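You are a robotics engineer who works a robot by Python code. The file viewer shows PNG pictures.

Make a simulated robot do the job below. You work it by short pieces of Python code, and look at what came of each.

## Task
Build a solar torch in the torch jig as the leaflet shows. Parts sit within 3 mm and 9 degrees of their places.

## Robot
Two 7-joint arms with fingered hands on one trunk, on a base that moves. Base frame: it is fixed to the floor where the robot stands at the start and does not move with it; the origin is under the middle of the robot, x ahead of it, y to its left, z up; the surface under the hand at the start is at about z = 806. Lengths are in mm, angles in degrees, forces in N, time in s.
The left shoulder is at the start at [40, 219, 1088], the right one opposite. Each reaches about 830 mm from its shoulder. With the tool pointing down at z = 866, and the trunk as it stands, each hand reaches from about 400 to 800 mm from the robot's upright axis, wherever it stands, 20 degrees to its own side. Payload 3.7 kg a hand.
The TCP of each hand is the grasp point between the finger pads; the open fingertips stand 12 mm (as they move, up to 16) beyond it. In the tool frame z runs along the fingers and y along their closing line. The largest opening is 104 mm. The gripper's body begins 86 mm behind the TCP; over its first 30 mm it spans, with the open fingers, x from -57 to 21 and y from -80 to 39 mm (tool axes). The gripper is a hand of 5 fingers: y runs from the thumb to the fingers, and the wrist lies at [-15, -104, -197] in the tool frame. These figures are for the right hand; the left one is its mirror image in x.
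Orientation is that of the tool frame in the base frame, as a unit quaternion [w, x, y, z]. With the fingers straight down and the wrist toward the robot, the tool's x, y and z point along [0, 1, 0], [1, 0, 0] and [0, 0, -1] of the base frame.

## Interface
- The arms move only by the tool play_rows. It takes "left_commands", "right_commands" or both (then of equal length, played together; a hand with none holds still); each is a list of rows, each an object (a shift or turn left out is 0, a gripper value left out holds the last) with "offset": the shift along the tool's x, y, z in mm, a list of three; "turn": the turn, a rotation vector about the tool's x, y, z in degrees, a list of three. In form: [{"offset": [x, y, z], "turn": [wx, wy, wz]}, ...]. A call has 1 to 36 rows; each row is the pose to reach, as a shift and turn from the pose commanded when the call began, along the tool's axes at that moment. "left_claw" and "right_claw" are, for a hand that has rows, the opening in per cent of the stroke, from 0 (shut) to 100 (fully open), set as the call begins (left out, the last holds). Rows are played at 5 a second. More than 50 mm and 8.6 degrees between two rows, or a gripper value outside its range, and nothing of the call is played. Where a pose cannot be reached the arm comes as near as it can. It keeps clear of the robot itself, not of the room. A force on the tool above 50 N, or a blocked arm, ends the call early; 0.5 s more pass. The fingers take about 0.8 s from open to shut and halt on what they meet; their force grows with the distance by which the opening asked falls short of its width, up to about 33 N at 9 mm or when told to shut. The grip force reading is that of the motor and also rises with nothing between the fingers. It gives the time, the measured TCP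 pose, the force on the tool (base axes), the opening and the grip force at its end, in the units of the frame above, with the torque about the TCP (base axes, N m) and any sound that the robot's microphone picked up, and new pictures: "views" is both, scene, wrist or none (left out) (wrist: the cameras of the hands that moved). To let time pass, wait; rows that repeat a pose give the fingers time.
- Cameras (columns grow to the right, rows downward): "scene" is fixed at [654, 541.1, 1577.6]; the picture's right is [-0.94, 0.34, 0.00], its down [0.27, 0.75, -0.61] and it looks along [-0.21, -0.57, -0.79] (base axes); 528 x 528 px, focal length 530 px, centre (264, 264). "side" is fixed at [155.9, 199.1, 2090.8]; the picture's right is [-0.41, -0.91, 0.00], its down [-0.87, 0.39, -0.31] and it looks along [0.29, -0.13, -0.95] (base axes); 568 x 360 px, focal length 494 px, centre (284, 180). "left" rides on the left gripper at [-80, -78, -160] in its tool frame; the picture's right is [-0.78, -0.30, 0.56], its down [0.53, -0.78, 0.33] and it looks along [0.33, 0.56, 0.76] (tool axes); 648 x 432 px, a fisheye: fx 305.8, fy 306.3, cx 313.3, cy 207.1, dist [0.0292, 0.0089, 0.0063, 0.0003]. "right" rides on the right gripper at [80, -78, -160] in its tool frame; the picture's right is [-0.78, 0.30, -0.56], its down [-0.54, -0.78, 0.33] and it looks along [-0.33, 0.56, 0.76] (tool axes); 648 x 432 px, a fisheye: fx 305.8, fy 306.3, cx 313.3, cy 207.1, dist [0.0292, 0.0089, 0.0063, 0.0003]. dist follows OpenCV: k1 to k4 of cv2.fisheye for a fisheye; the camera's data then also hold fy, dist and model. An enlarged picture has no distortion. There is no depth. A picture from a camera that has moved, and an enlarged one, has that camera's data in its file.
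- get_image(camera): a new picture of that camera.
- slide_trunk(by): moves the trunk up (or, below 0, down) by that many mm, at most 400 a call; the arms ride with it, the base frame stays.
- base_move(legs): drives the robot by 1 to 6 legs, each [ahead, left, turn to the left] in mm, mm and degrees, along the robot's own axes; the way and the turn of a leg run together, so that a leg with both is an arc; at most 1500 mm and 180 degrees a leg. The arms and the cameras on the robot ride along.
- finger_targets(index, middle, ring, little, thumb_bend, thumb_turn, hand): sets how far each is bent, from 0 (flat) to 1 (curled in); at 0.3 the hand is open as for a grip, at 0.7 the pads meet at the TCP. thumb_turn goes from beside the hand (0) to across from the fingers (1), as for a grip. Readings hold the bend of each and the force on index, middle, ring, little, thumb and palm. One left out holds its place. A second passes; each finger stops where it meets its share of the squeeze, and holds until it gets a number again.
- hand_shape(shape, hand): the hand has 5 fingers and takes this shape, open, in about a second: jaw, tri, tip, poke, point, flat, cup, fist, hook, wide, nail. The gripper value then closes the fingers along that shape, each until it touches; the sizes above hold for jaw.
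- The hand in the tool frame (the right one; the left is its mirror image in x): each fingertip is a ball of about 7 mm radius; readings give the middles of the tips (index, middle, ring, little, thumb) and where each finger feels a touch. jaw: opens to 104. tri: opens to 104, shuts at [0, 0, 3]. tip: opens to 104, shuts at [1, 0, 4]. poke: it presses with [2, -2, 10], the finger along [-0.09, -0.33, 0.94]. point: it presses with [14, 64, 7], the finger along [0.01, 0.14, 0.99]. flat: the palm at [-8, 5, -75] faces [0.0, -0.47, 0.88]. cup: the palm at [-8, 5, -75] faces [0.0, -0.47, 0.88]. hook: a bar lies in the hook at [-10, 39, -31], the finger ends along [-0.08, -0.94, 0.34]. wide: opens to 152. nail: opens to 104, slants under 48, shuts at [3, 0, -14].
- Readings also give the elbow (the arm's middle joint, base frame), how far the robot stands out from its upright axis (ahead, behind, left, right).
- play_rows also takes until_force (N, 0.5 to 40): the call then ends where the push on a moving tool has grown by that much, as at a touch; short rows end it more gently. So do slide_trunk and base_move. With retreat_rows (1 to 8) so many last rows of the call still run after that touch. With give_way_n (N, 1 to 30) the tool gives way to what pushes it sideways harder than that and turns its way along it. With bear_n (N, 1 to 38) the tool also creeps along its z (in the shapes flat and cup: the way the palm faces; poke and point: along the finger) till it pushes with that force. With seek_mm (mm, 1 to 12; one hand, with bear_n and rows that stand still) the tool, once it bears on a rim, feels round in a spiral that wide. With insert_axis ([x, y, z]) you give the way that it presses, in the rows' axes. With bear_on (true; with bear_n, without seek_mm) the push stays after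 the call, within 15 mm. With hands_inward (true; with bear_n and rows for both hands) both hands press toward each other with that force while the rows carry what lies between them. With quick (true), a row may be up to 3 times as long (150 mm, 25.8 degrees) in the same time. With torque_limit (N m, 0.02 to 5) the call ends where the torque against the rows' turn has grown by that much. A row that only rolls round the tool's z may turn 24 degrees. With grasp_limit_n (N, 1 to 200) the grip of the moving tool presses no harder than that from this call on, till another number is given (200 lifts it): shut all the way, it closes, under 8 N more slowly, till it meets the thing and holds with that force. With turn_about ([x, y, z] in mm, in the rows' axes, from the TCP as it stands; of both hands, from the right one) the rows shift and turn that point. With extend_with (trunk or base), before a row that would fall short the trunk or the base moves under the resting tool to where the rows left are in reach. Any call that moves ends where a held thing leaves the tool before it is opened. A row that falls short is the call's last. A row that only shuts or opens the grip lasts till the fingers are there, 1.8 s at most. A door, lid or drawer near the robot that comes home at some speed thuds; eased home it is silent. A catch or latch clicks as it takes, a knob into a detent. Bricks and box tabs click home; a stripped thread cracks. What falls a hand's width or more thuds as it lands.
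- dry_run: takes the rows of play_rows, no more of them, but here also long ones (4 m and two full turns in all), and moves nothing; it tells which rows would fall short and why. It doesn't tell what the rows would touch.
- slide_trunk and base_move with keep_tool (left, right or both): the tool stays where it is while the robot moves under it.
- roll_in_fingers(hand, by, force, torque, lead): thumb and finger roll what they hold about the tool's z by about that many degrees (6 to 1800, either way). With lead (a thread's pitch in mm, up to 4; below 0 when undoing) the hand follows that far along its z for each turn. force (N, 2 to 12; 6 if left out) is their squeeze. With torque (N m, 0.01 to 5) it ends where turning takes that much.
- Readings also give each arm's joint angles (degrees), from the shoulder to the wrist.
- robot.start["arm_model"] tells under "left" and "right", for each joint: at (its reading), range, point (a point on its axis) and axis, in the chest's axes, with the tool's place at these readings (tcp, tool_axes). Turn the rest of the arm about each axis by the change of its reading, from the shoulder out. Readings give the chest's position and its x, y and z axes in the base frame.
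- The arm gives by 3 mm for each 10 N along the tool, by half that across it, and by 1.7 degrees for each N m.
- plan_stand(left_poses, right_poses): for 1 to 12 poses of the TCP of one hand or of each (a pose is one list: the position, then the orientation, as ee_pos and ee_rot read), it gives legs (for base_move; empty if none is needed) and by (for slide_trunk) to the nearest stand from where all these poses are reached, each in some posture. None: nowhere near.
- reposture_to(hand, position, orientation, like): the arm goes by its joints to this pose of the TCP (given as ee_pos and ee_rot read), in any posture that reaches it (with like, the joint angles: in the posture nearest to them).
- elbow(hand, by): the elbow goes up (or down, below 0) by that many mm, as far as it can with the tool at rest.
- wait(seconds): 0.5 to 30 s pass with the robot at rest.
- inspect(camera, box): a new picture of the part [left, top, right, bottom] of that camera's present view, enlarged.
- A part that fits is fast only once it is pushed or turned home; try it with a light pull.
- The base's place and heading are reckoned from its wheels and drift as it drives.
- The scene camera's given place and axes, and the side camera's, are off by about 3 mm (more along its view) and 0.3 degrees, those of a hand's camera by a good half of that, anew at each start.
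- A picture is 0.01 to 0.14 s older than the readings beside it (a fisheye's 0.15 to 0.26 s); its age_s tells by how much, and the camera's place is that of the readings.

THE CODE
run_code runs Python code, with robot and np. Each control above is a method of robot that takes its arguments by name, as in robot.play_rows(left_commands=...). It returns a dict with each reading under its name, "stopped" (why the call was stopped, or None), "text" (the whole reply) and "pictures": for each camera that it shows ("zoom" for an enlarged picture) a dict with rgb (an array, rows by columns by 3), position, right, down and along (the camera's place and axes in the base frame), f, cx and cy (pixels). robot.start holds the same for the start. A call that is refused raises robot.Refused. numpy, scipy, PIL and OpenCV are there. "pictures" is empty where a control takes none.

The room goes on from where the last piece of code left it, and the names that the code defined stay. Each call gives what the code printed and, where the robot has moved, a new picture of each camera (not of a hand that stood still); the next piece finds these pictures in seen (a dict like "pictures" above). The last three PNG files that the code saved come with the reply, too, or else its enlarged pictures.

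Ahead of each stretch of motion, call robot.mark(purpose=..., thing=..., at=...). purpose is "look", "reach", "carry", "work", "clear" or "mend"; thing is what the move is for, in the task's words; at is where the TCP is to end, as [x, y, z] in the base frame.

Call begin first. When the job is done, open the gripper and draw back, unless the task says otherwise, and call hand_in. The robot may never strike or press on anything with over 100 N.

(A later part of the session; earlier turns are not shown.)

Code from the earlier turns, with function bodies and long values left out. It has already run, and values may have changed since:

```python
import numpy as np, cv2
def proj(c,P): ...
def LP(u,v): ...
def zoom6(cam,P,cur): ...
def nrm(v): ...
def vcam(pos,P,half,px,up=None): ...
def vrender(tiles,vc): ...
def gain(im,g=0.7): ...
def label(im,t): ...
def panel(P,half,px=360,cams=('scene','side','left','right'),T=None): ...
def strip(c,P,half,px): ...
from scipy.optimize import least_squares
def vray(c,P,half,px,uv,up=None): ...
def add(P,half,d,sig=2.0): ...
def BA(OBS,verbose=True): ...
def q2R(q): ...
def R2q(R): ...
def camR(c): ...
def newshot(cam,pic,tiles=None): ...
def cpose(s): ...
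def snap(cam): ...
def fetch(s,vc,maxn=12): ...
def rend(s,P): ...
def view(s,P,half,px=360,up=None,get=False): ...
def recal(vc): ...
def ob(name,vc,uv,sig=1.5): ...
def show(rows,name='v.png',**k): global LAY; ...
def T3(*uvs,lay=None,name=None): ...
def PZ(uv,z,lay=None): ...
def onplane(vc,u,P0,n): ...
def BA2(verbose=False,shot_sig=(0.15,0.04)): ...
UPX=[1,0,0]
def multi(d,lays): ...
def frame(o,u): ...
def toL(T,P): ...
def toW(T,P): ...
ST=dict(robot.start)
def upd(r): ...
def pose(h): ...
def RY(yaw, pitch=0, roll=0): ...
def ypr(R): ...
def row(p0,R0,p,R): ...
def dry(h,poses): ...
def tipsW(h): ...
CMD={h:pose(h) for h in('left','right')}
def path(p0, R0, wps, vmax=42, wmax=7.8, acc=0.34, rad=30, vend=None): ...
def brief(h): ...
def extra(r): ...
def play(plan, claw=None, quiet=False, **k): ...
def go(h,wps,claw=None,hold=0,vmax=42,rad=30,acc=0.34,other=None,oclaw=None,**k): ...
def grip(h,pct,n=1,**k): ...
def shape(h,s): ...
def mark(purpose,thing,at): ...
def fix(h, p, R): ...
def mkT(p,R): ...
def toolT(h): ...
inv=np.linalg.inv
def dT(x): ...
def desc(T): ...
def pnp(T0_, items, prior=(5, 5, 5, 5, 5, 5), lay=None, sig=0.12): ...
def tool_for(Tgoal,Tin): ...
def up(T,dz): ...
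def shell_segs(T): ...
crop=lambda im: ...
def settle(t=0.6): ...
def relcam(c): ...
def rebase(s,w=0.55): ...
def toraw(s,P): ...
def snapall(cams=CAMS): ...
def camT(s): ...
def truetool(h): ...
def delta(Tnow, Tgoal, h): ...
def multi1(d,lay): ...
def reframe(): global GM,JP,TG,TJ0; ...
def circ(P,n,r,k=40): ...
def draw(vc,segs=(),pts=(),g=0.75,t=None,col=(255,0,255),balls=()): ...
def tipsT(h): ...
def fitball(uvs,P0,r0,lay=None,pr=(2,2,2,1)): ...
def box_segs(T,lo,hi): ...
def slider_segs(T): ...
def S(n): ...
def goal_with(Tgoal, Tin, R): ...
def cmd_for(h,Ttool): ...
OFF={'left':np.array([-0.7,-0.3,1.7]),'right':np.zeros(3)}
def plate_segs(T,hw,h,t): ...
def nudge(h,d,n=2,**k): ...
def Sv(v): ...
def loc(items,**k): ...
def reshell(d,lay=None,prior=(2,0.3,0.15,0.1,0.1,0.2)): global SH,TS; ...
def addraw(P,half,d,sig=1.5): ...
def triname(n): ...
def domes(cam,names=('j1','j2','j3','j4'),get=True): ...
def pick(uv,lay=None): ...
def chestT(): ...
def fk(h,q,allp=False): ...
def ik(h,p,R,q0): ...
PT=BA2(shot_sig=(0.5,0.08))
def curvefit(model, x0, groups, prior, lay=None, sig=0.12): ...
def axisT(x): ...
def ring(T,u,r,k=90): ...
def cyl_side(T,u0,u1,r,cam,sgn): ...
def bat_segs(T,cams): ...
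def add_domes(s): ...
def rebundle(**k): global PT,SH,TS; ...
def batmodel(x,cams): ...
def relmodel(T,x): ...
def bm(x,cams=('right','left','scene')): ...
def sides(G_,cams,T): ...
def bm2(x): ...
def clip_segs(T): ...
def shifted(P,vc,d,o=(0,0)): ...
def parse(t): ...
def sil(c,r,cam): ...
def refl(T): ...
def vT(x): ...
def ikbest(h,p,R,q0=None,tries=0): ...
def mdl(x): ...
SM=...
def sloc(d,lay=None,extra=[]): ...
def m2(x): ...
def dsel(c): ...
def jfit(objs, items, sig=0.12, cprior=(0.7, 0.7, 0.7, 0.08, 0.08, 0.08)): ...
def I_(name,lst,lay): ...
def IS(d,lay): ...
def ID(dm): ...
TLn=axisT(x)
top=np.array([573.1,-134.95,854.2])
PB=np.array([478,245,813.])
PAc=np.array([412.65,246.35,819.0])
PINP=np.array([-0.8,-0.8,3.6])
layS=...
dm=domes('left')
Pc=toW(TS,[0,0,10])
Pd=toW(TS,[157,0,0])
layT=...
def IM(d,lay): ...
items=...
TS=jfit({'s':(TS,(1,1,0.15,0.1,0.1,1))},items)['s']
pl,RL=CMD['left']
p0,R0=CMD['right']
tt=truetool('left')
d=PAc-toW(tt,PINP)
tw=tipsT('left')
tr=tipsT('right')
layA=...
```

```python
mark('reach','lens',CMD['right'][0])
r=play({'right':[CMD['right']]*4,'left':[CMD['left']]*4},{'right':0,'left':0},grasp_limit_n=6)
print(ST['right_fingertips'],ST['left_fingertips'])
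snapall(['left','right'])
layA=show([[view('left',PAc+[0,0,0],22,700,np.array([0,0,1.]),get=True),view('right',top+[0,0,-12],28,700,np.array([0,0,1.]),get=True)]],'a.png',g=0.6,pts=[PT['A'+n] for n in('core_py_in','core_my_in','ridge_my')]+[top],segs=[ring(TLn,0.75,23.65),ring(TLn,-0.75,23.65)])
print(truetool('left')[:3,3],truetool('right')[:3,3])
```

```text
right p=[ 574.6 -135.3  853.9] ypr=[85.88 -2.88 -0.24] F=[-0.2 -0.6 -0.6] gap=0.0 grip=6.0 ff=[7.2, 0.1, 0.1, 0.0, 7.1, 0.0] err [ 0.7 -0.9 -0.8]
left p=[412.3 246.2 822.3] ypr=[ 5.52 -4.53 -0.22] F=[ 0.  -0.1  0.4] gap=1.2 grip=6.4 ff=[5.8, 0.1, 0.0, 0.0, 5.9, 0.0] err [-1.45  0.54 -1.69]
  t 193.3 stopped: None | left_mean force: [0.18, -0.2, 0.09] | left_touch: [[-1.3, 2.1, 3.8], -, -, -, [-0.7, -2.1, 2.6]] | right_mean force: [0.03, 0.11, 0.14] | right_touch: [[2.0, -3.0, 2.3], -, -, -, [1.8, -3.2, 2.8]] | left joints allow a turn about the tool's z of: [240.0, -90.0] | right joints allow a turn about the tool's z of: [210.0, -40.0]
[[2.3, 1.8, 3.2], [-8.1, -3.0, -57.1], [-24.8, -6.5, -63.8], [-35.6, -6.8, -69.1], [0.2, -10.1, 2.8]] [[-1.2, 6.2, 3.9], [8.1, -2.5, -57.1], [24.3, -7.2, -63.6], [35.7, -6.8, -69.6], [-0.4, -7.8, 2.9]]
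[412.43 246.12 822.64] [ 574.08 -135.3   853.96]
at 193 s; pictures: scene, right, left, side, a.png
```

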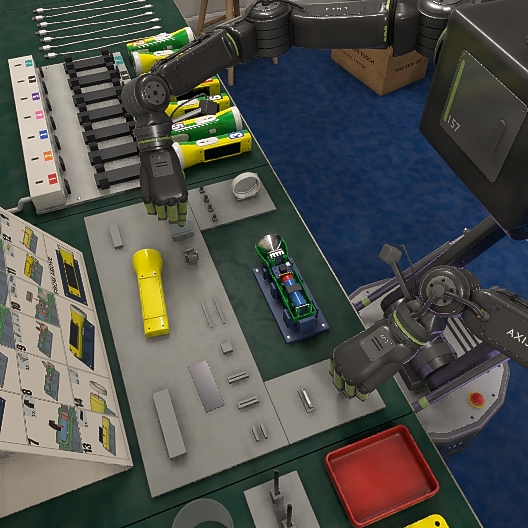

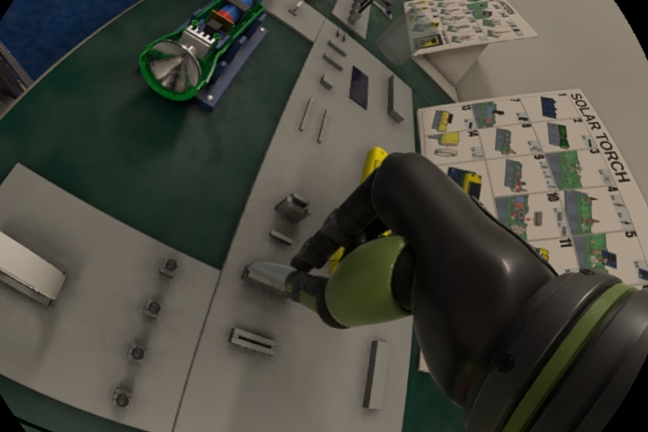

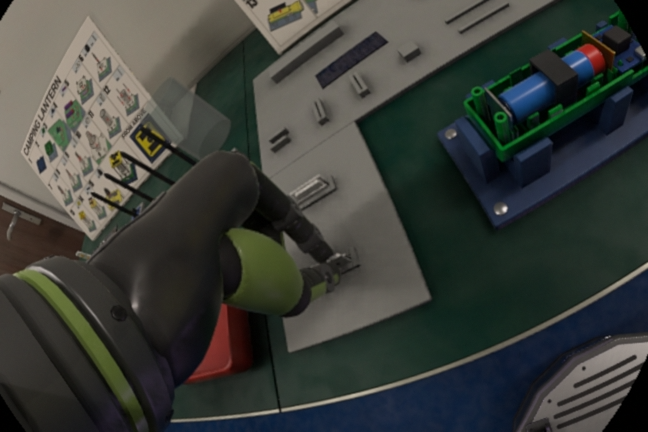

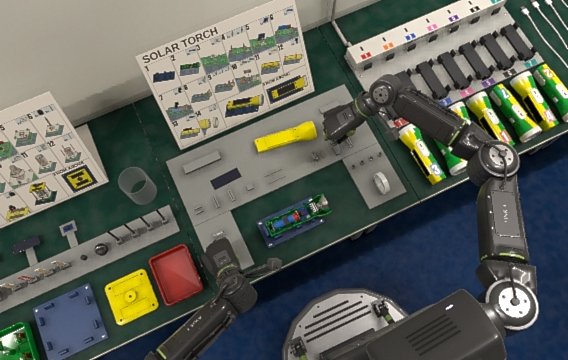

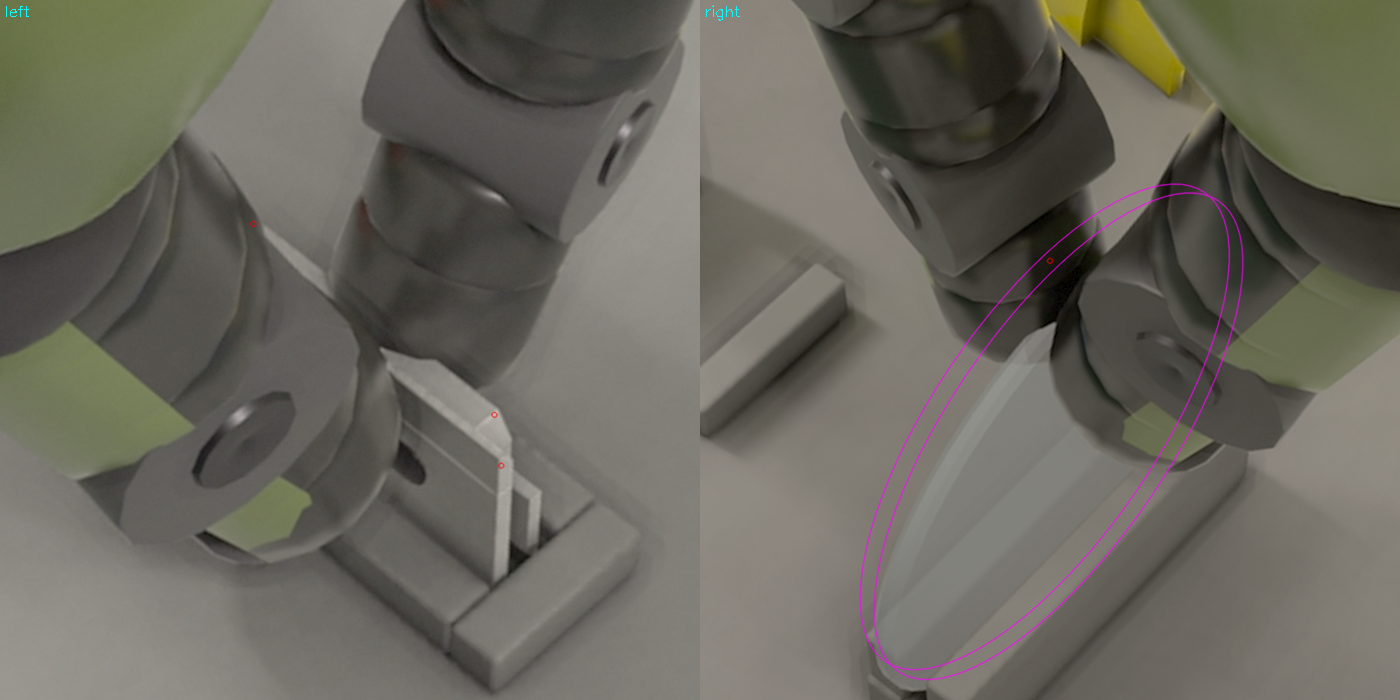

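```python
pl,RL=CMD['left']; p0,R0=CMD['right']
OFF['right']=np.array([0.2,0.3,0.0]); OFF['left']=np.array([-1.0,0.3,-1.3])
Tin_n=inv(mkT([574.2,-134.6,854.6],RY(85.88,-2.88,-0.24)))@axisT([573.15,-136.8,830.5,-88.7,0.5])
ys=np.degrees(np.arctan2(TS[1,0],TS[0,0])); print(ys)
Rh=RY(85.3,-3.5); pc=toW(TS,[165,0,28.0]); ph=pc-Rh@Tin_n[:3,3]-OFF['right']; print(ph)
pw=np.array([409,48,882.]); RW=RY(4.8,-4.5)
mark('carry','lens',ph)
plR=path(p0,R0,[(p0+[0,0,16],R0,7),(p0+[0,0,46],R0,22),(ph+[60,-8,4],Rh),(ph,Rh,22)],rad=[3,15,30])
plL=path(pl,RL,[(pl+[0,0,8],RL,5),(pl+[0,-4,62],RL,24),(pw,RW)],rad=[3,25])
N=max(len(plR),len(plL))+2
r=play({'right':plR+[plR[-1]]*(N-len(plR)),'left':plL+[plL[-1]]*(N-len(plL))})
print(ST['right_fingertips'],ST['left_fingertips'])
snapall()
dm=domes('right')+domes('left')
Th=truetool('right')@Tin_n; Pc=toW(TS,[160,0,16])
lens=lambda T:[ring(T,0.75,23.65),ring(T,-0.75,23.65)]
layA=show([[view('right',Pc,44,850,np.array([0,0,1.]),get=True),view('left',Pc,44,850,np.array([0,0,1.]),get=True)]],'a.png',g=0.6,pts=[toW(TS,SM[n]) for n in SM])
layB=show([[view('scene',Pc,44,650,UPX,get=True),view('side',Pc,44,650,UPX,get=True)]],'b.png',g=0.6,pts=[toW(TS,SM[n]) for n in SM],segs=lens(Th))
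```

```text
-89.30506808628373
[434.64 -46.12 894.79]
right p=[435.2 -44.2 893.9] ypr=[85.3  -3.44 -0.09] F=[-1.1 -0.5 -0.1] gap=0.0 grip=6.1 ff=[6.2, 0.1, 0.0, 0.0, 6.2, 0.1] err [ 0.56  1.92 -0.89]
left p=[408.5  48.2 882.4] ypr=[ 5.03 -4.62 -0.12] F=[ 0.3 -0.6  0.7] gap=1.2 grip=5.8 ff=[5.7, 0.0, 0.0, 0.0, 5.5, 0.0] err [-0.5  0.2  0.4]
  t 196.7 stopped: None | left_mean force: [0.46, 0.0, -0.15] | left_touch: [[-1.9, 1.9, 4.4], -, -, -, [-0.5, -2.1, 2.7]] | right_mean force: [0.08, -0.01, -0.04] | right_touch: [[0.9, -0.8, 4.8], -, -, -, [0.7, -1.8, 3.2]] | left joints allow a turn about the tool's z of: [260.0, -70.0] | right joints allow a turn about the tool's z of: [210.0, -160.0]
[[2.7, 3.9, 3.7], [-7.6, -1.9, -59.5], [-24.8, -4.2, -66.2], [-37.8, -6.0, -70.5], [0.5, -8.1, 3.1]] [[-1.2, 6.2, 3.9], [7.6, -2.3, -57.6], [24.7, -3.5, -66.0], [37.6, -5.2, -71.7], [-0.4, -7.8, 2.9]]
right domes []
left domes [('j3', [-1.41, 0.35])]
at 197 s; pictures: scene, right, left, side, a.png, b.png
```

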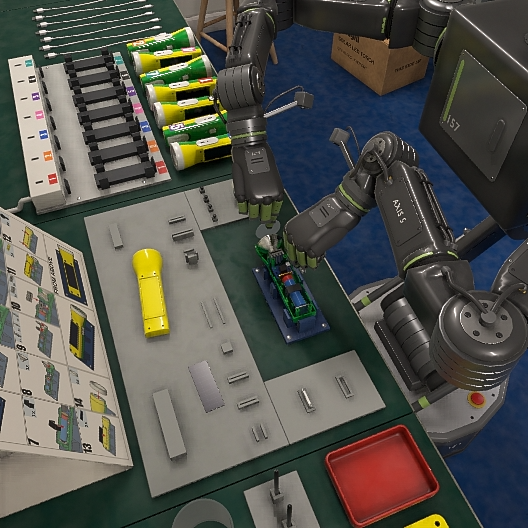

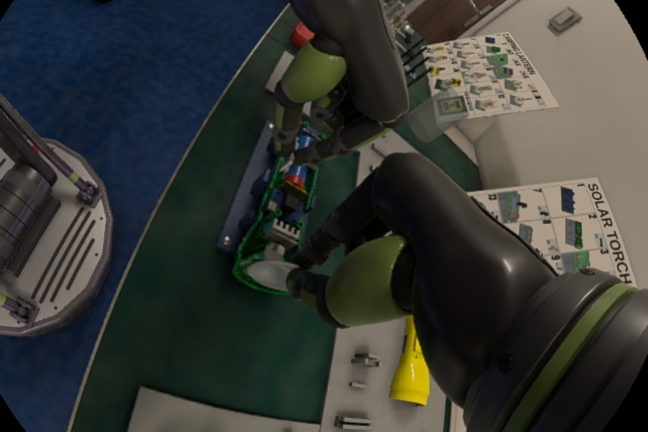

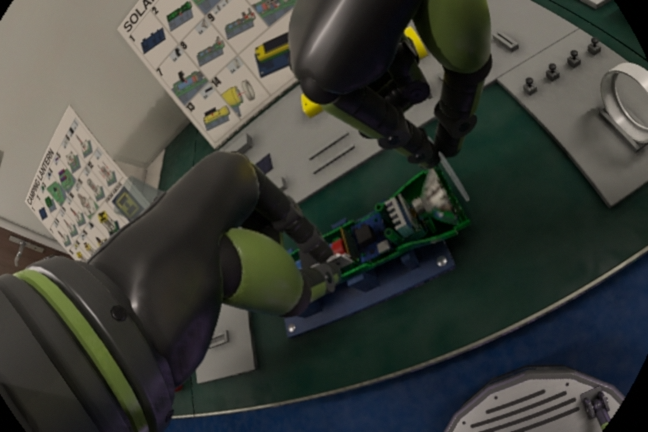

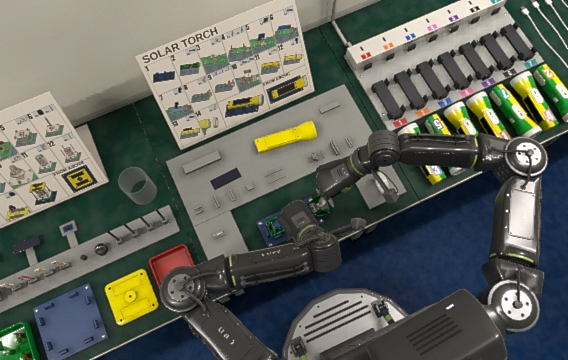

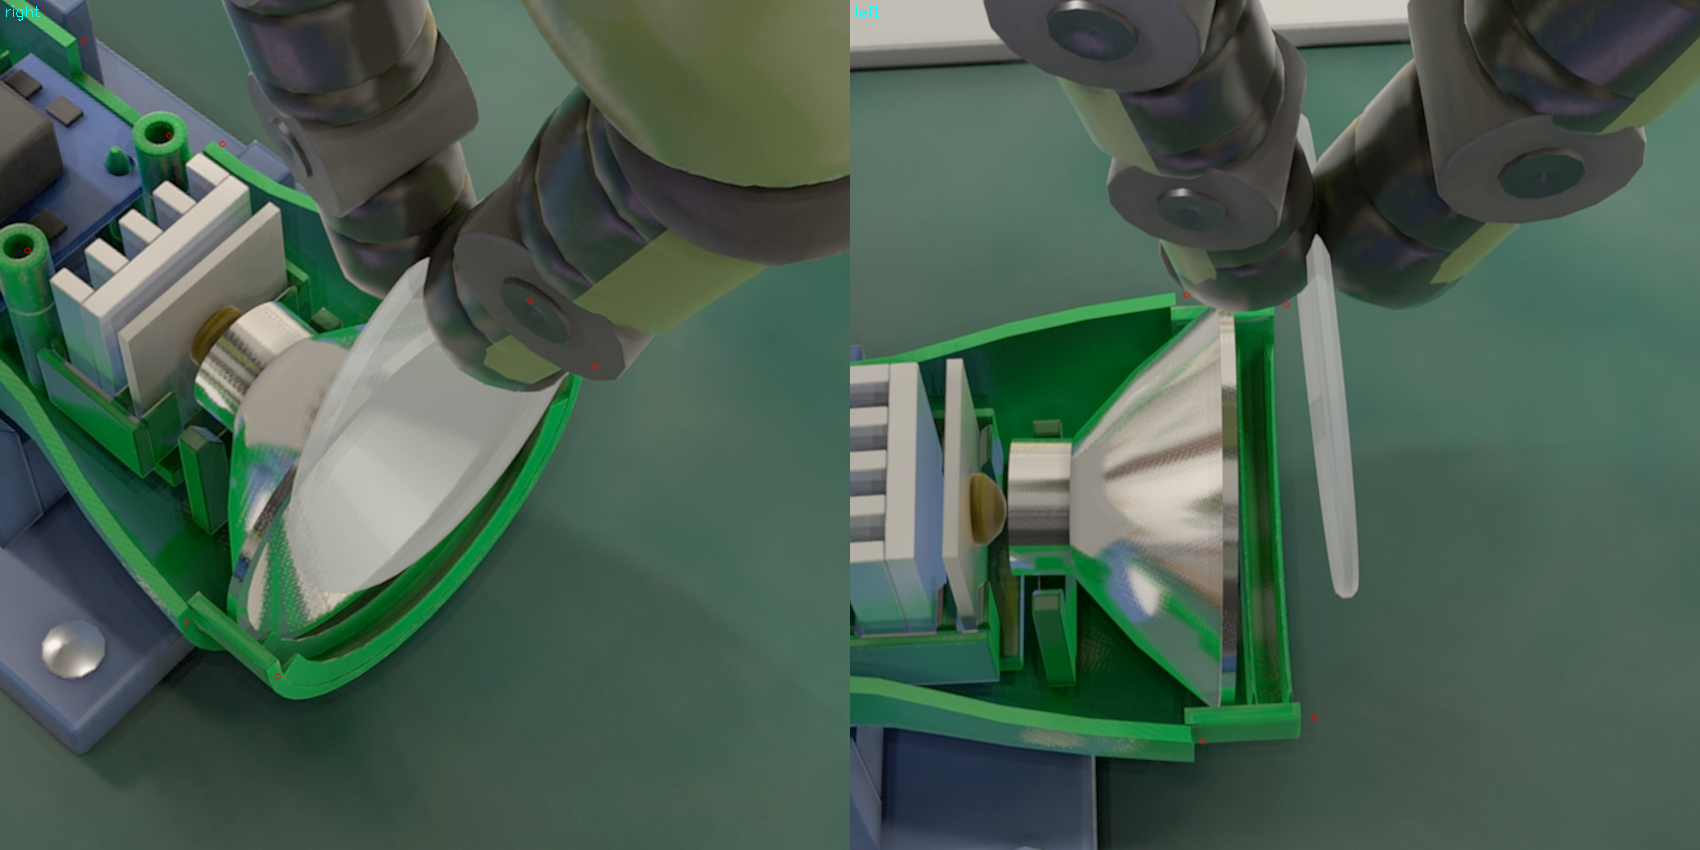

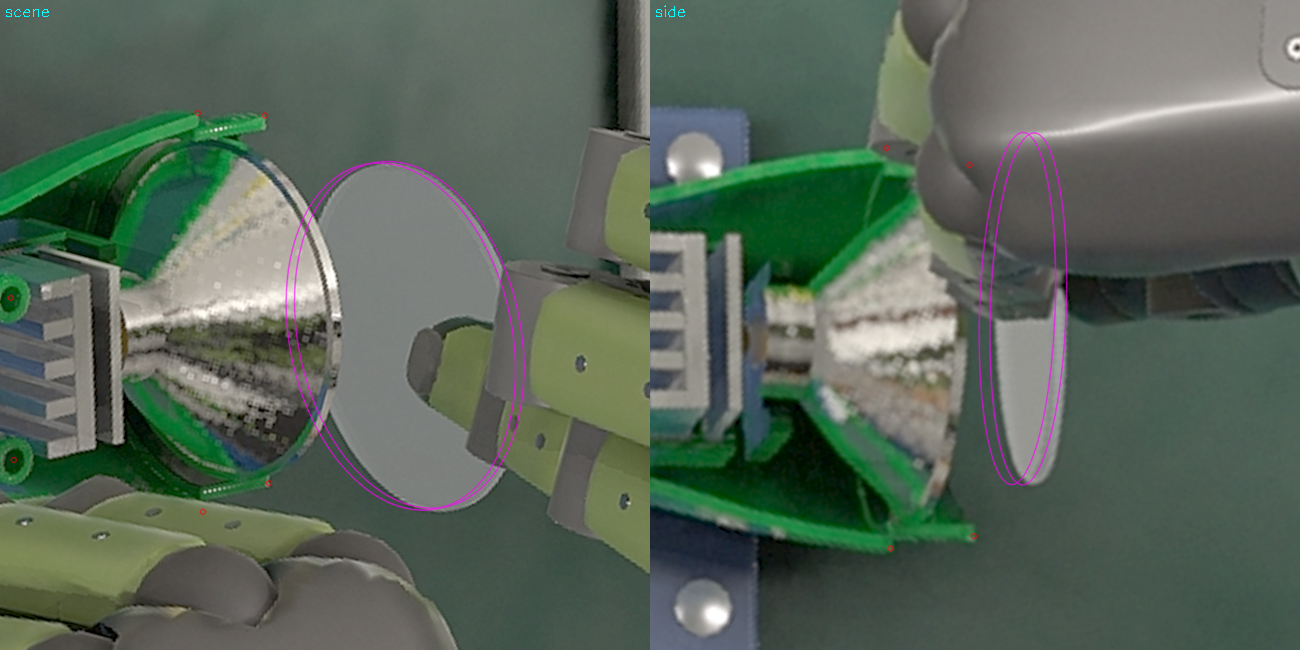

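```python
items=ID(dm)+IS(dict(ff=(159,130),fn=(19,242),nfr=(76,36),nff=(214,142),hn=(178,618),tn=(268,673)),layA)+[(None,PT['j3'],pick((73,650),layA))]+IS(dict(hf=(1174,293),tf=(1274,309),hn=(1193,742),tn=(1300,716)),layA)
print({k:toL(TS,PT[k]).round(1) for k in ('j1','j2','j3','j4')})
items=[i for i in items if not(i[2][0]['shot']['cam']=='right' and np.allclose(i[1],PT['j3']))]+[(None,PT[min(('j1','j2','j3','j4'),key=lambda k:np.linalg.norm(proj(layA[0][2],PT[k])-[73,650]))],pick((73,650),layA))]
jfit({},items,cprior=(1.2,1.2,1.2,0.08,0.08,0.08))
G=[P_ for P_ in ([pick(u,layA) for u in [(320,591),(360,590),(420,557),(490,485),(555,390),(1337,290),(1350,430),(1358,560),(1312,130),(1350,595)]]+[pick(u,layB) for u in [(440,180),(480,230),(480,495),(1066,320),(1062,400),(1050,465)]],
 [pick(u,layA) for u in [(410,266),(360,345),(320,420),(293,490),(287,540),(1300,320),(1312,440),(1328,560)]]+[pick(u,layB) for u in [(325,200),(350,172),(335,430),(375,490),(425,511),(998,340),(1005,430),(1020,477)]])]
a=Th[:3,0]; x0=np.r_[Th[:3,3],np.degrees(np.arctan2(a[1],a[0])),-np.degrees(np.arcsin(a[2]))]
x=curvefit(lambda x:[ring(axisT(x),0.75,x[5]),ring(axisT(x),-0.75,x[5])],np.r_[x0,23.65],G,(3,3,3,5,5,0.2))
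Th=axisT(x); Tin_n=inv(truetool('right'))@Th
print(desc(inv(TS)@Th),'top in tool',toW(Tin_n,[0,0,23.65]),'balls',toL(TS,tipsT('right')[[0,4]]))
vl=view('left',toW(TS,[158,-10,-8]),18,700,np.array([0,0,1.]),get=True); vl2=view('left',Pc,44,700,np.array([0,0,1.]))
layC=show([[vl,vl2]],'a.png',g=0.6,segs=lens(Th)+[ring(TS,uu,21.7)[45:] for uu in (158,162)])
```

```text
{'j1': array([-18.9,  31.5, -33.3]), 'j2': array([129.9,  33.3, -33.2]), 'j3': array([-18.1, -32.6, -33. ]), 'j4': array([130.8, -30.6, -33.1])}
 shot left [ 1.01 -0.37 -0.24  0.06  0.06 -0.01]
 shot right [-0.1   1.04  0.06 -0.02 -0.02 -0.03]
 res [0.04 0.2  0.36 0.05 0.33 0.13 0.16 0.17 0.57 0.31 0.23 0.14]
fit [433.43 -48.26 870.3  -87.39  -1.93  23.58] sd [0.07 0.05 0.1  0.17 0.15 0.06] res [-0.13 -0.22 -0.01 -0.15 -0.18 -0.61 -0.63 -0.7  -0.38 -0.01 -0.01  0.5  -0.02  0.32  0.39  0.48  0.66 -0.04 -0.19 -0.07 -0.05  0.23  0.31  0.47  0.01 -0.24
 -0.06 -0.81 -0.38  0.03 -0.17  0.07]
p=[165.52  -0.26  27.63] rot=[-0.08 -1.93  1.92] top in tool [ 1.62 -1.69 -0.32] balls [[158.83  -0.78  47.59]
 [170.99   0.29  47.47]]
at 197 s; pictures: a.png
```

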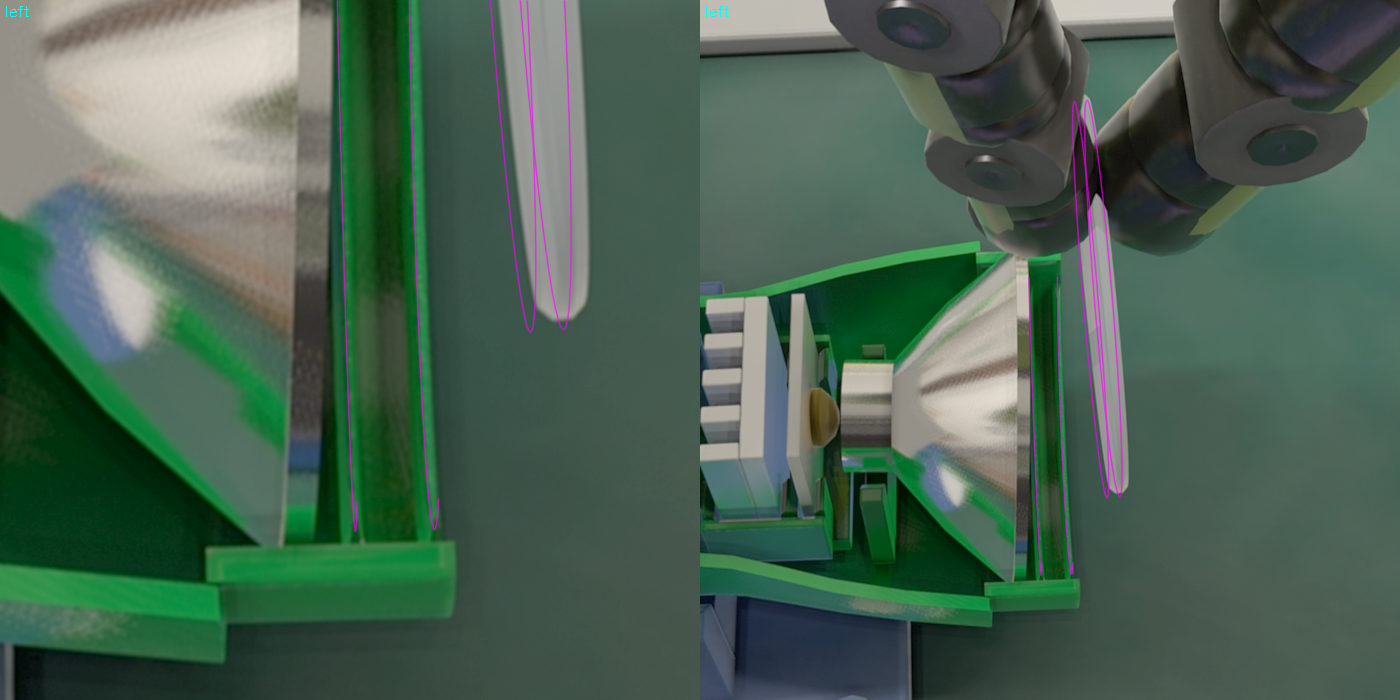

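```python
Th=Th.copy(); Th[:3,3]+=Sv([0.5,0,0]); Tin_n=inv(truetool('right'))@Th
p1,R1=delta(Th,TS@mkT([161.0,0,13.0],np.eye(3)),'right'); p0,R0=CMD['right']; print(p1-p0,ypr(R1))
mark('carry','lens',p1)
r=go('right',[(p1,R1,5)],hold=2,until_force=2.5)
snapall()
dm=domes('right')+domes('left')
Th=truetool('right')@Tin_n; Pc=toW(TS,[157,0,8])
layA=show([[view('right',Pc,40,850,np.array([0,0,1.]),get=True),view('left',Pc,34,850,np.array([0,0,1.]),get=True)]],'a.png',g=0.6,pts=[toW(TS,SM[n]) for n in SM])
layB=show([[view('scene',Pc,36,650,UPX,get=True),view('side',Pc,36,650,UPX,get=True)]],'b.png',g=0.6,pts=[toW(TS,SM[n]) for n in SM])
```

```text
[  0.29   4.17 -14.55] [83.38 -5.43  0.13]
right p=[434.9 -43.  880.8] ypr=[83.12 -5.52 -0.13] F=[-0.8 -1.1  0.8] gap=0.0 grip=6.0 ff=[6.2, 0.1, 0.1, 0.1, 6.2, 0.0] err [-0.03 -1.05  0.56]
  t 198.1 stopped: None | left_mean force: [-0.02, -0.37, -1.03] | left_touch: [[-1.0, 1.6, 4.1], -, -, -, [-0.1, -2.3, 3.4]] | right_mean force: [0.13, -0.14, -0.59] | right_touch: [[1.4, -1.1, 4.1], -, -, -, [1.2, -1.5, 3.0]] | right joints allow a turn about the tool's z of: [120.0, -160.0]
right domes [('j3', [-0.52, 0.17])]
left domes [('j3', [-0.75, 0.44])]
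at 198 s; pictures: scene, right, side, a.png, b.png
```

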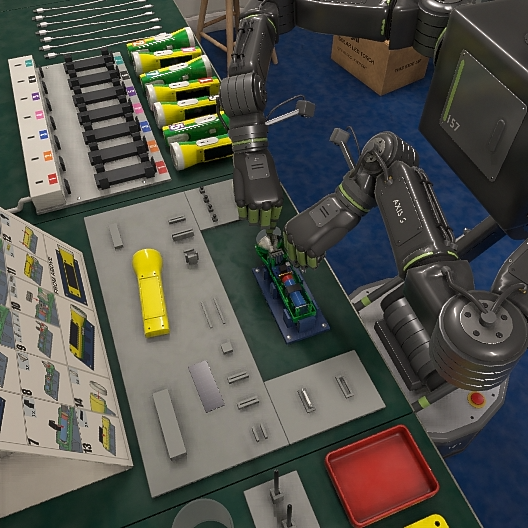

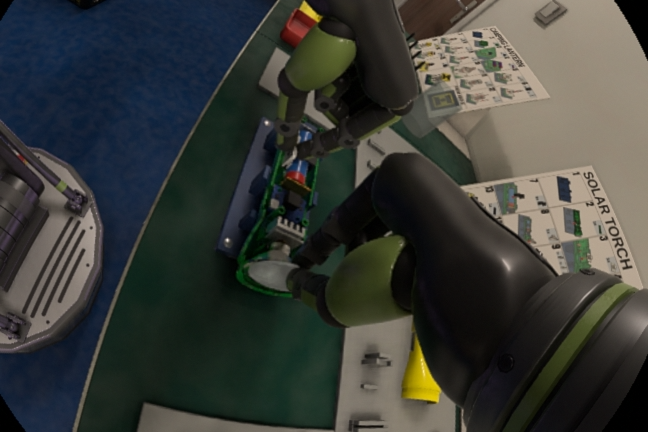

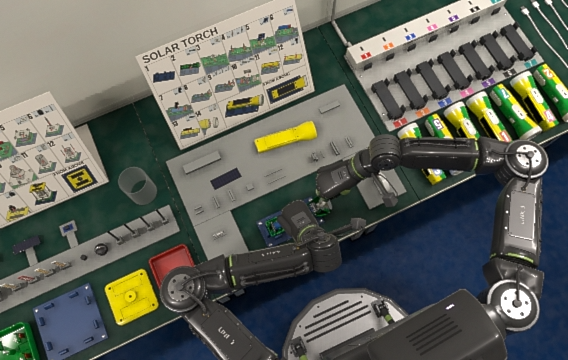

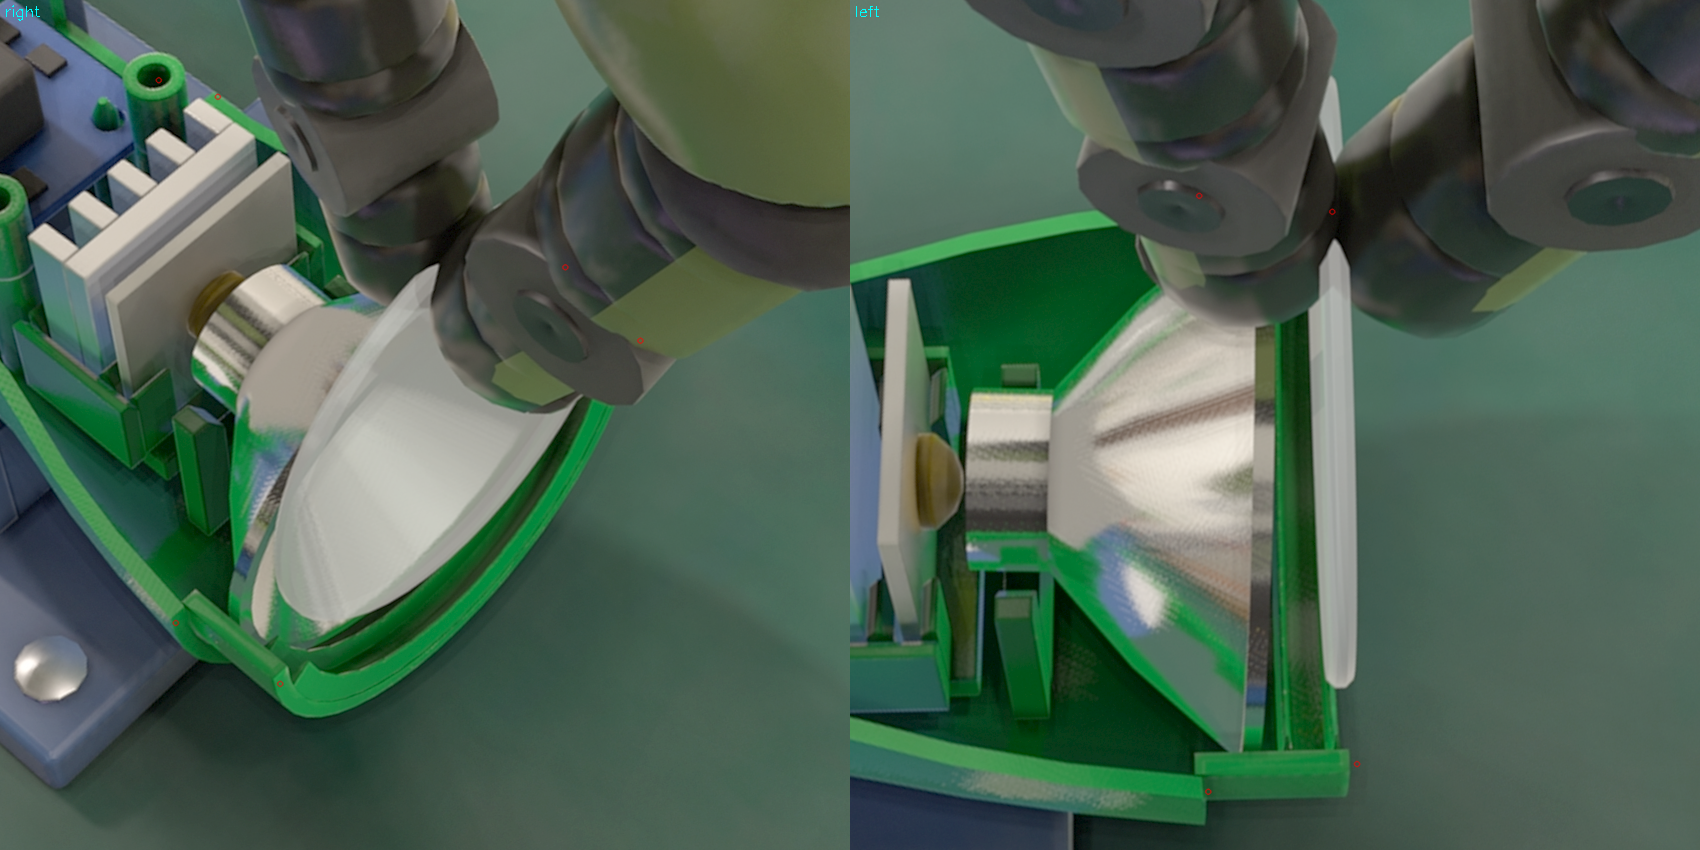

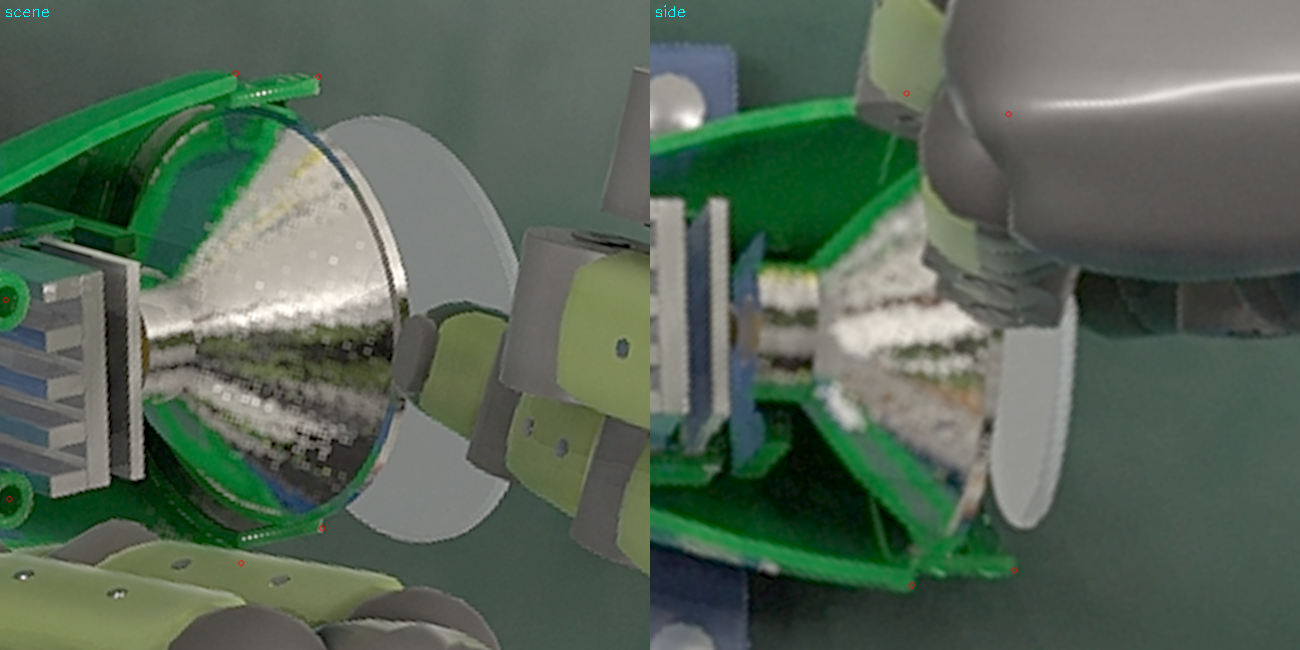

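```python
src='''
def hullfit(model,x0,picks,prior,sig=0.12):
    # model(x) -> 3D points of a convex body; picks (vc,uv) lie on its outline
    O=[(recal(vc),u) for vc,u in picks]
    def e(x):
        C=model(x); out=[]; H={}
        for vc,u in O:
            if id(vc) not in H: H[id(vc)]=ConvexHull(proj(vc,C)).equations
            E=H[id(vc)]; out.append((E[:,:2]@u+E[:,2]).max()*np.linalg.norm(C.mean(0)-vc['position'])/vc['f'])
        return np.array(out)
    x0=np.array(x0,float); s=least_squares(lambda x:np.r_[e(x)/sig,(x-x0)/np.array(prior,float)],x0,loss='soft_l1',f_scale=2)
    print('hull',s.x,'sd',np.sqrt(np.diag(np.linalg.pinv(s.jac.T@s.jac))),'res',e(s.x)); return s.x
'''
from scipy.spatial import ConvexHull
open('lib10.py','w').write(src); exec(src)
items=ID(dm)+IS(dict(ff=(154,74),nff=(213,91),hn=(168,619),tn=(273,680),),layA)+[(None,PT['j4'],pick((51,668),layA))]+IS(dict(hn=(1204,793),tn=(1349,765)),layA)
jfit({},items,cprior=(1.2,1.2,1.2,0.08,0.08,0.08))
pk=[pick(u,layA) for u in [(420,277),(380,325),(330,400),(290,475),(277,540),(280,590),(325,622),(380,610),(440,562),(510,480),(565,415),(1310,330),(1313,470),(1323,640),(1351,300),(1356,480),(1356,640),(1340,688),(1337,100)]]
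pk+=[pick(u,layB) for u in [(335,125),(380,115),(440,140),(490,205),(515,270),(360,520),(415,542),(470,528),(505,492),(1001,345),(993,450),(1005,512),(1025,529),(1052,495),(1070,410),(1076,320)]]
a=Th[:3,0]; x0=np.r_[Th[:3,3],np.degrees(np.arctan2(a[1],a[0])),-np.degrees(np.arcsin(a[2]))]
x=hullfit(lambda x:np.vstack([ring(axisT(x),x[6],x[5]),ring(axisT(x),-x[6],x[5])]),np.r_[x0,23.6,0.9],pk,(3,3,3,3,3,0.2,0.2))
Th=axisT(x); Tin_n=inv(truetool('right'))@Th
print(desc(inv(TS)@Th),'top in tool',toW(Tin_n,[0,0,23.65]),'balls',toL(TS,tipsT('right')[[0,4]]))
vl=view('left',toW(TS,[158,-14,-2]),16,700,np.array([0,0,1.]),get=True); vl2=view('left',Pc,34,700,np.array([0,0,1.]))
layC=show([[vl,vl2]],'a.png',g=0.6,segs=lens(Th)+[ring(TS,uu,21.7)[45:] for uu in (158,162)])
```

```text
shot left [ 0.57 -0.2   0.4   0.04  0.02  0.02]
 shot right [-0.12  0.97  0.02  0.05 -0.03  0.04]
 res [0.12 0.03 0.13 0.09 0.19 0.16 0.2  0.17 0.16]
hull [433.7  -44.49 857.17 -88.63  -0.16  23.62   0.63] sd [0.06 0.04 0.09 0.16 0.12 0.06 0.04] res [ 0.08  0.02 -0.05  0.2  -0.27 -0.29 -0.3   0.17 -0.16 -0.58  0.15  0.02  0.18  0.22  0.19  0.11  0.1   0.1   0.19 -0.05  0.22  0.2  -0.25 -0.6   0.2   0.25
  0.06 -0.09 -2.05 -0.36 -0.01  0.12 -0.2  -0.02 -0.01]
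p=[161.76   0.02  14.5 ] rot=[-0.11 -0.16  0.68] top in tool [ 1.63 -1.28 -0.16] balls [[156.06  -0.26  34.81]
 [168.25   0.33  34.23]]
at 198 s; pictures: a.png
```

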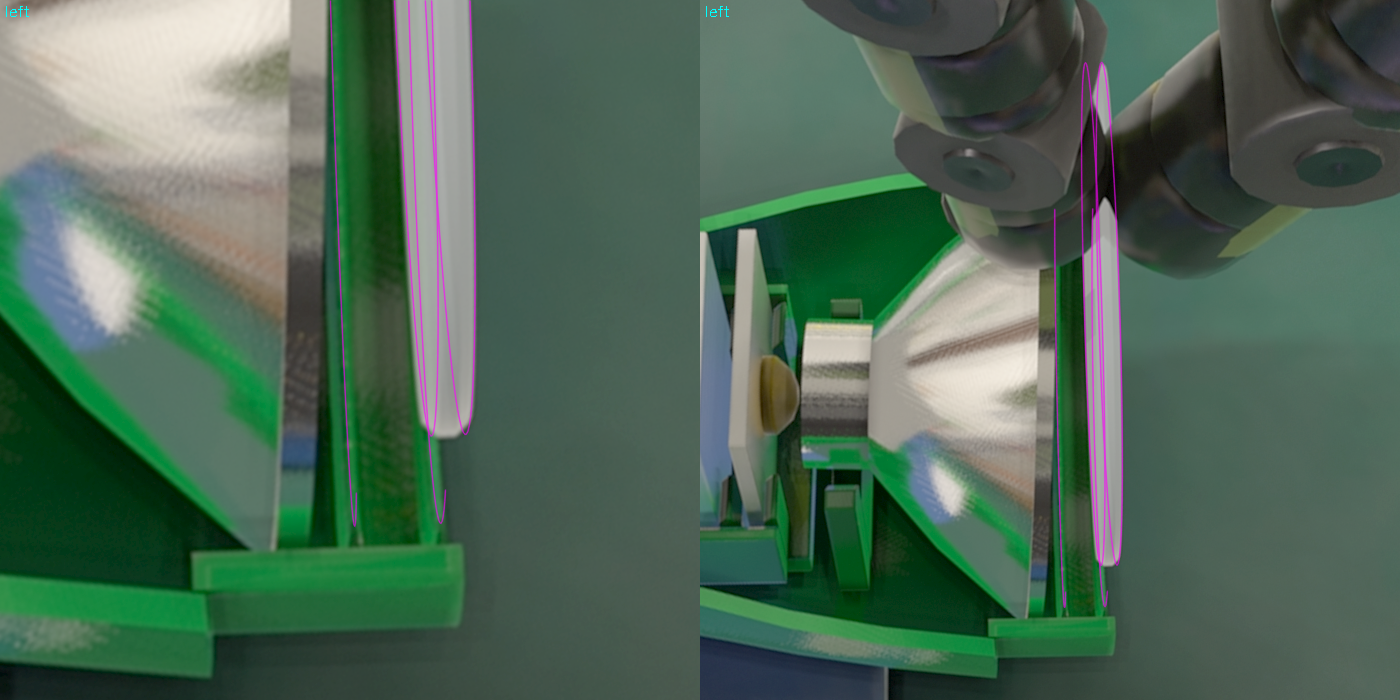

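```python
p0,R0=CMD['right']; d=Sv([-1.75,0,0])
mark('carry','lens',p0+d+[0,0,-5])
r=play({'right':[(p0+d+[0,0,-z],R0) for z in (1,2.5,4,5,5,5)]},until_force=2)
snapall(['left','right','scene'])
dm=domes('left')
Pc=toW(TS,[157,0,8])
layA=show([[view('left',toW(TS,[158,-14,-2]),16,700,np.array([0,0,1.]),get=True),view('left',Pc,34,700,np.array([0,0,1.]),get=True),view('scene',Pc,36,500,UPX,get=True)]],'a.png',g=0.6)
```

```text
right p=[436.2 -43.  875.4] ypr=[83.23 -5.63 -0.13] F=[-0.4 -0.5  0.5] gap=0.0 grip=5.8 ff=[6.1, 0.1, 0.0, 0.0, 6.2, 0.0] err [ 1.29 -2.8   0.16]
  t 199.5 stopped: None | left_mean force: [-0.1, 0.0, -0.12] | left_touch: [[-1.1, 1.8, 4.0], -, -, -, [-0.6, -1.3, 2.8]] | right_mean force: [0.1, 0.14, -0.5] | right_touch: [[1.4, -1.1, 4.2], -, -, -, [0.6, -2.2, 3.1]] | right joints allow a turn about the tool's z of: [120.0, -160.0]
left domes [('j3', [-0.7, 0.37])]
at 200 s; pictures: scene, right, side, a.png
```

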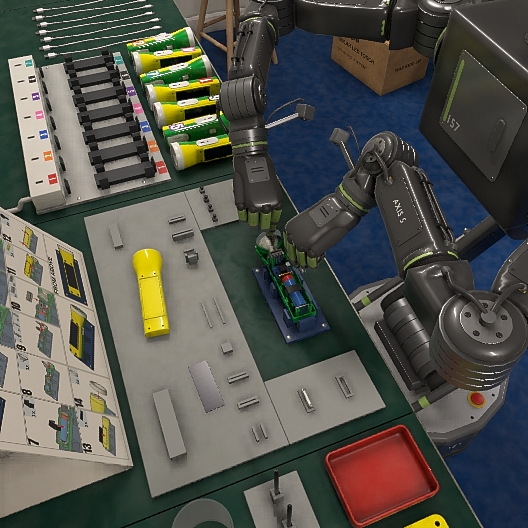

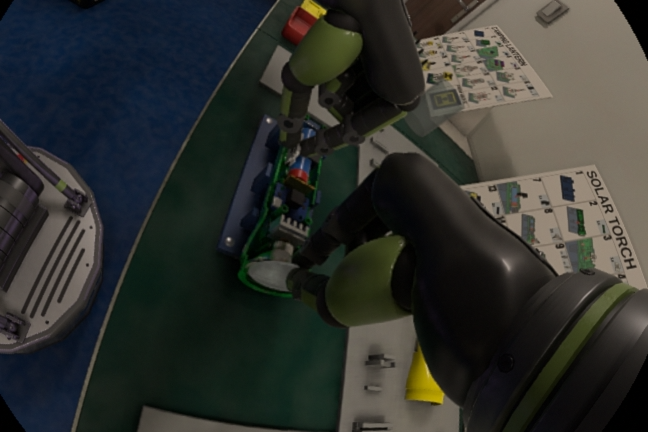

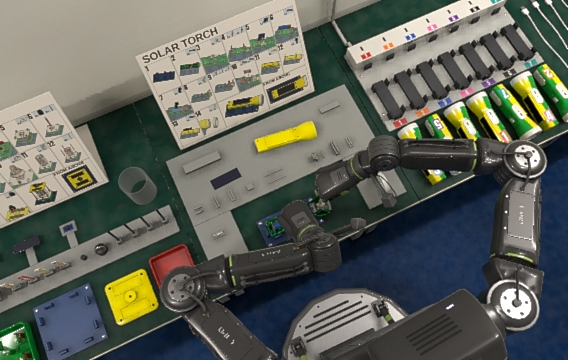

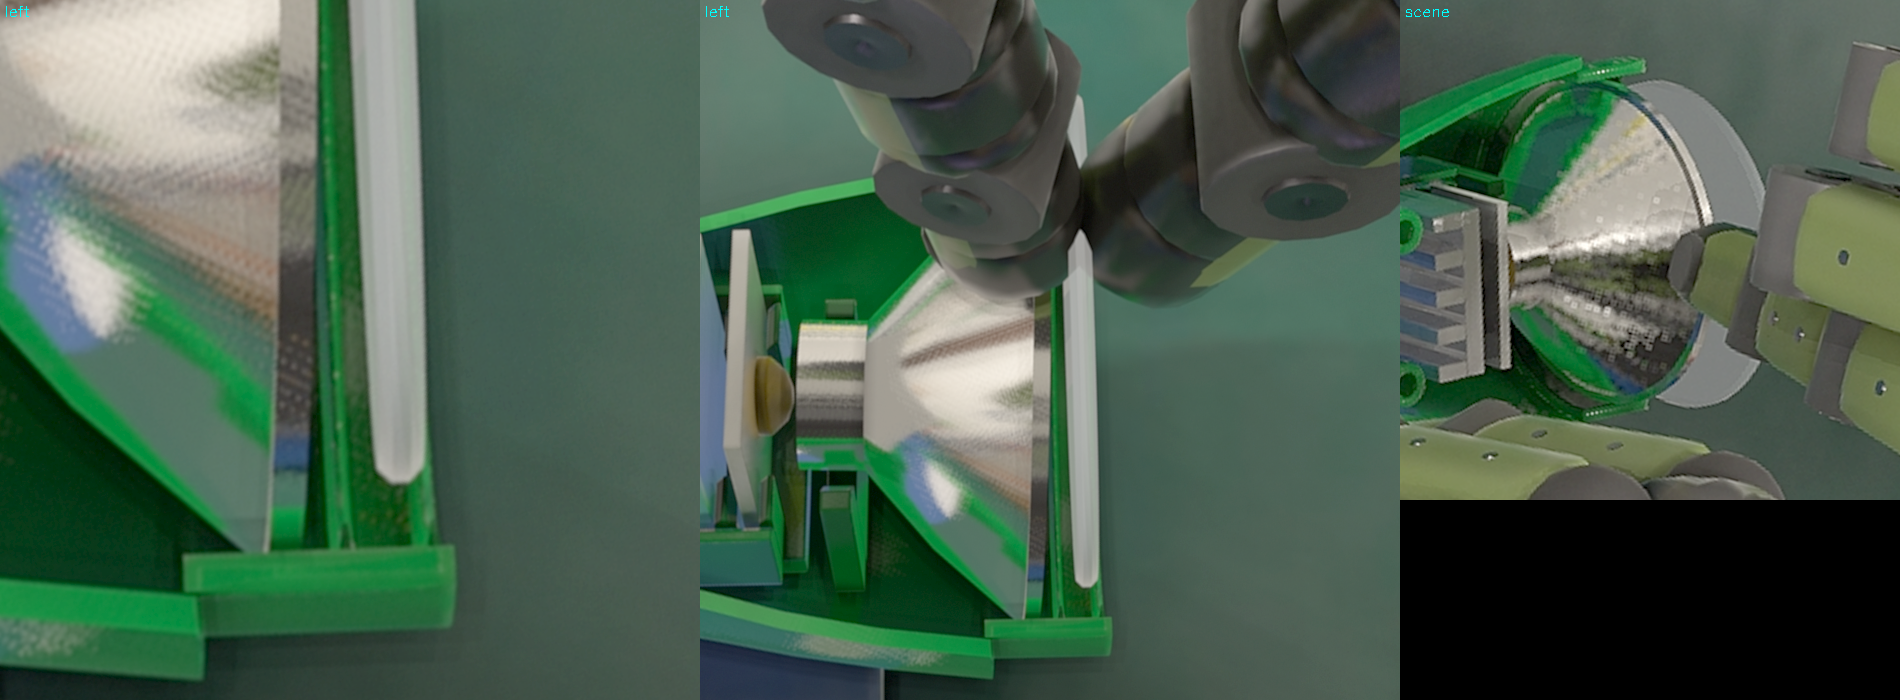

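```python
p0,R0=CMD['right']; d=Sv([-0.95,0,-0.3])
mark('carry','lens',p0+d)
r=play({'right':[(p0+d,R0)]*3},until_force=2)
snapall(['left','scene'])
layA=show([[view('left',toW(TS,[158,-14,-2]),16,700,np.array([0,0,1.]),get=True),view('left',Pc,34,700,np.array([0,0,1.]),get=True)]],'a.png',g=0.6)
```

```text
right p=[436.1 -41.8 875.3] ypr=[83.23 -5.63 -0.13] F=[0.6 0.6 0.1] gap=0.0 grip=5.8 ff=[6.2, 0.0, 0.0, 0.0, 6.1, 0.0] err [ 1.2  -2.55  0.36]
  t 200.3 stopped: None | left_mean force: [-0.13, -0.07, -0.13] | left_touch: [[-1.3, 2.2, 4.2], -, -, -, [-1.4, -1.8, 2.8]] | right_mean force: [-0.23, -0.33, 0.0] | right_touch: [[1.4, -1.0, 3.6], -, -, -, [0.8, -2.1, 2.8]] | right joints allow a turn about the tool's z of: [120.0, -160.0]
at 200 s; pictures: scene, side, a.png
```

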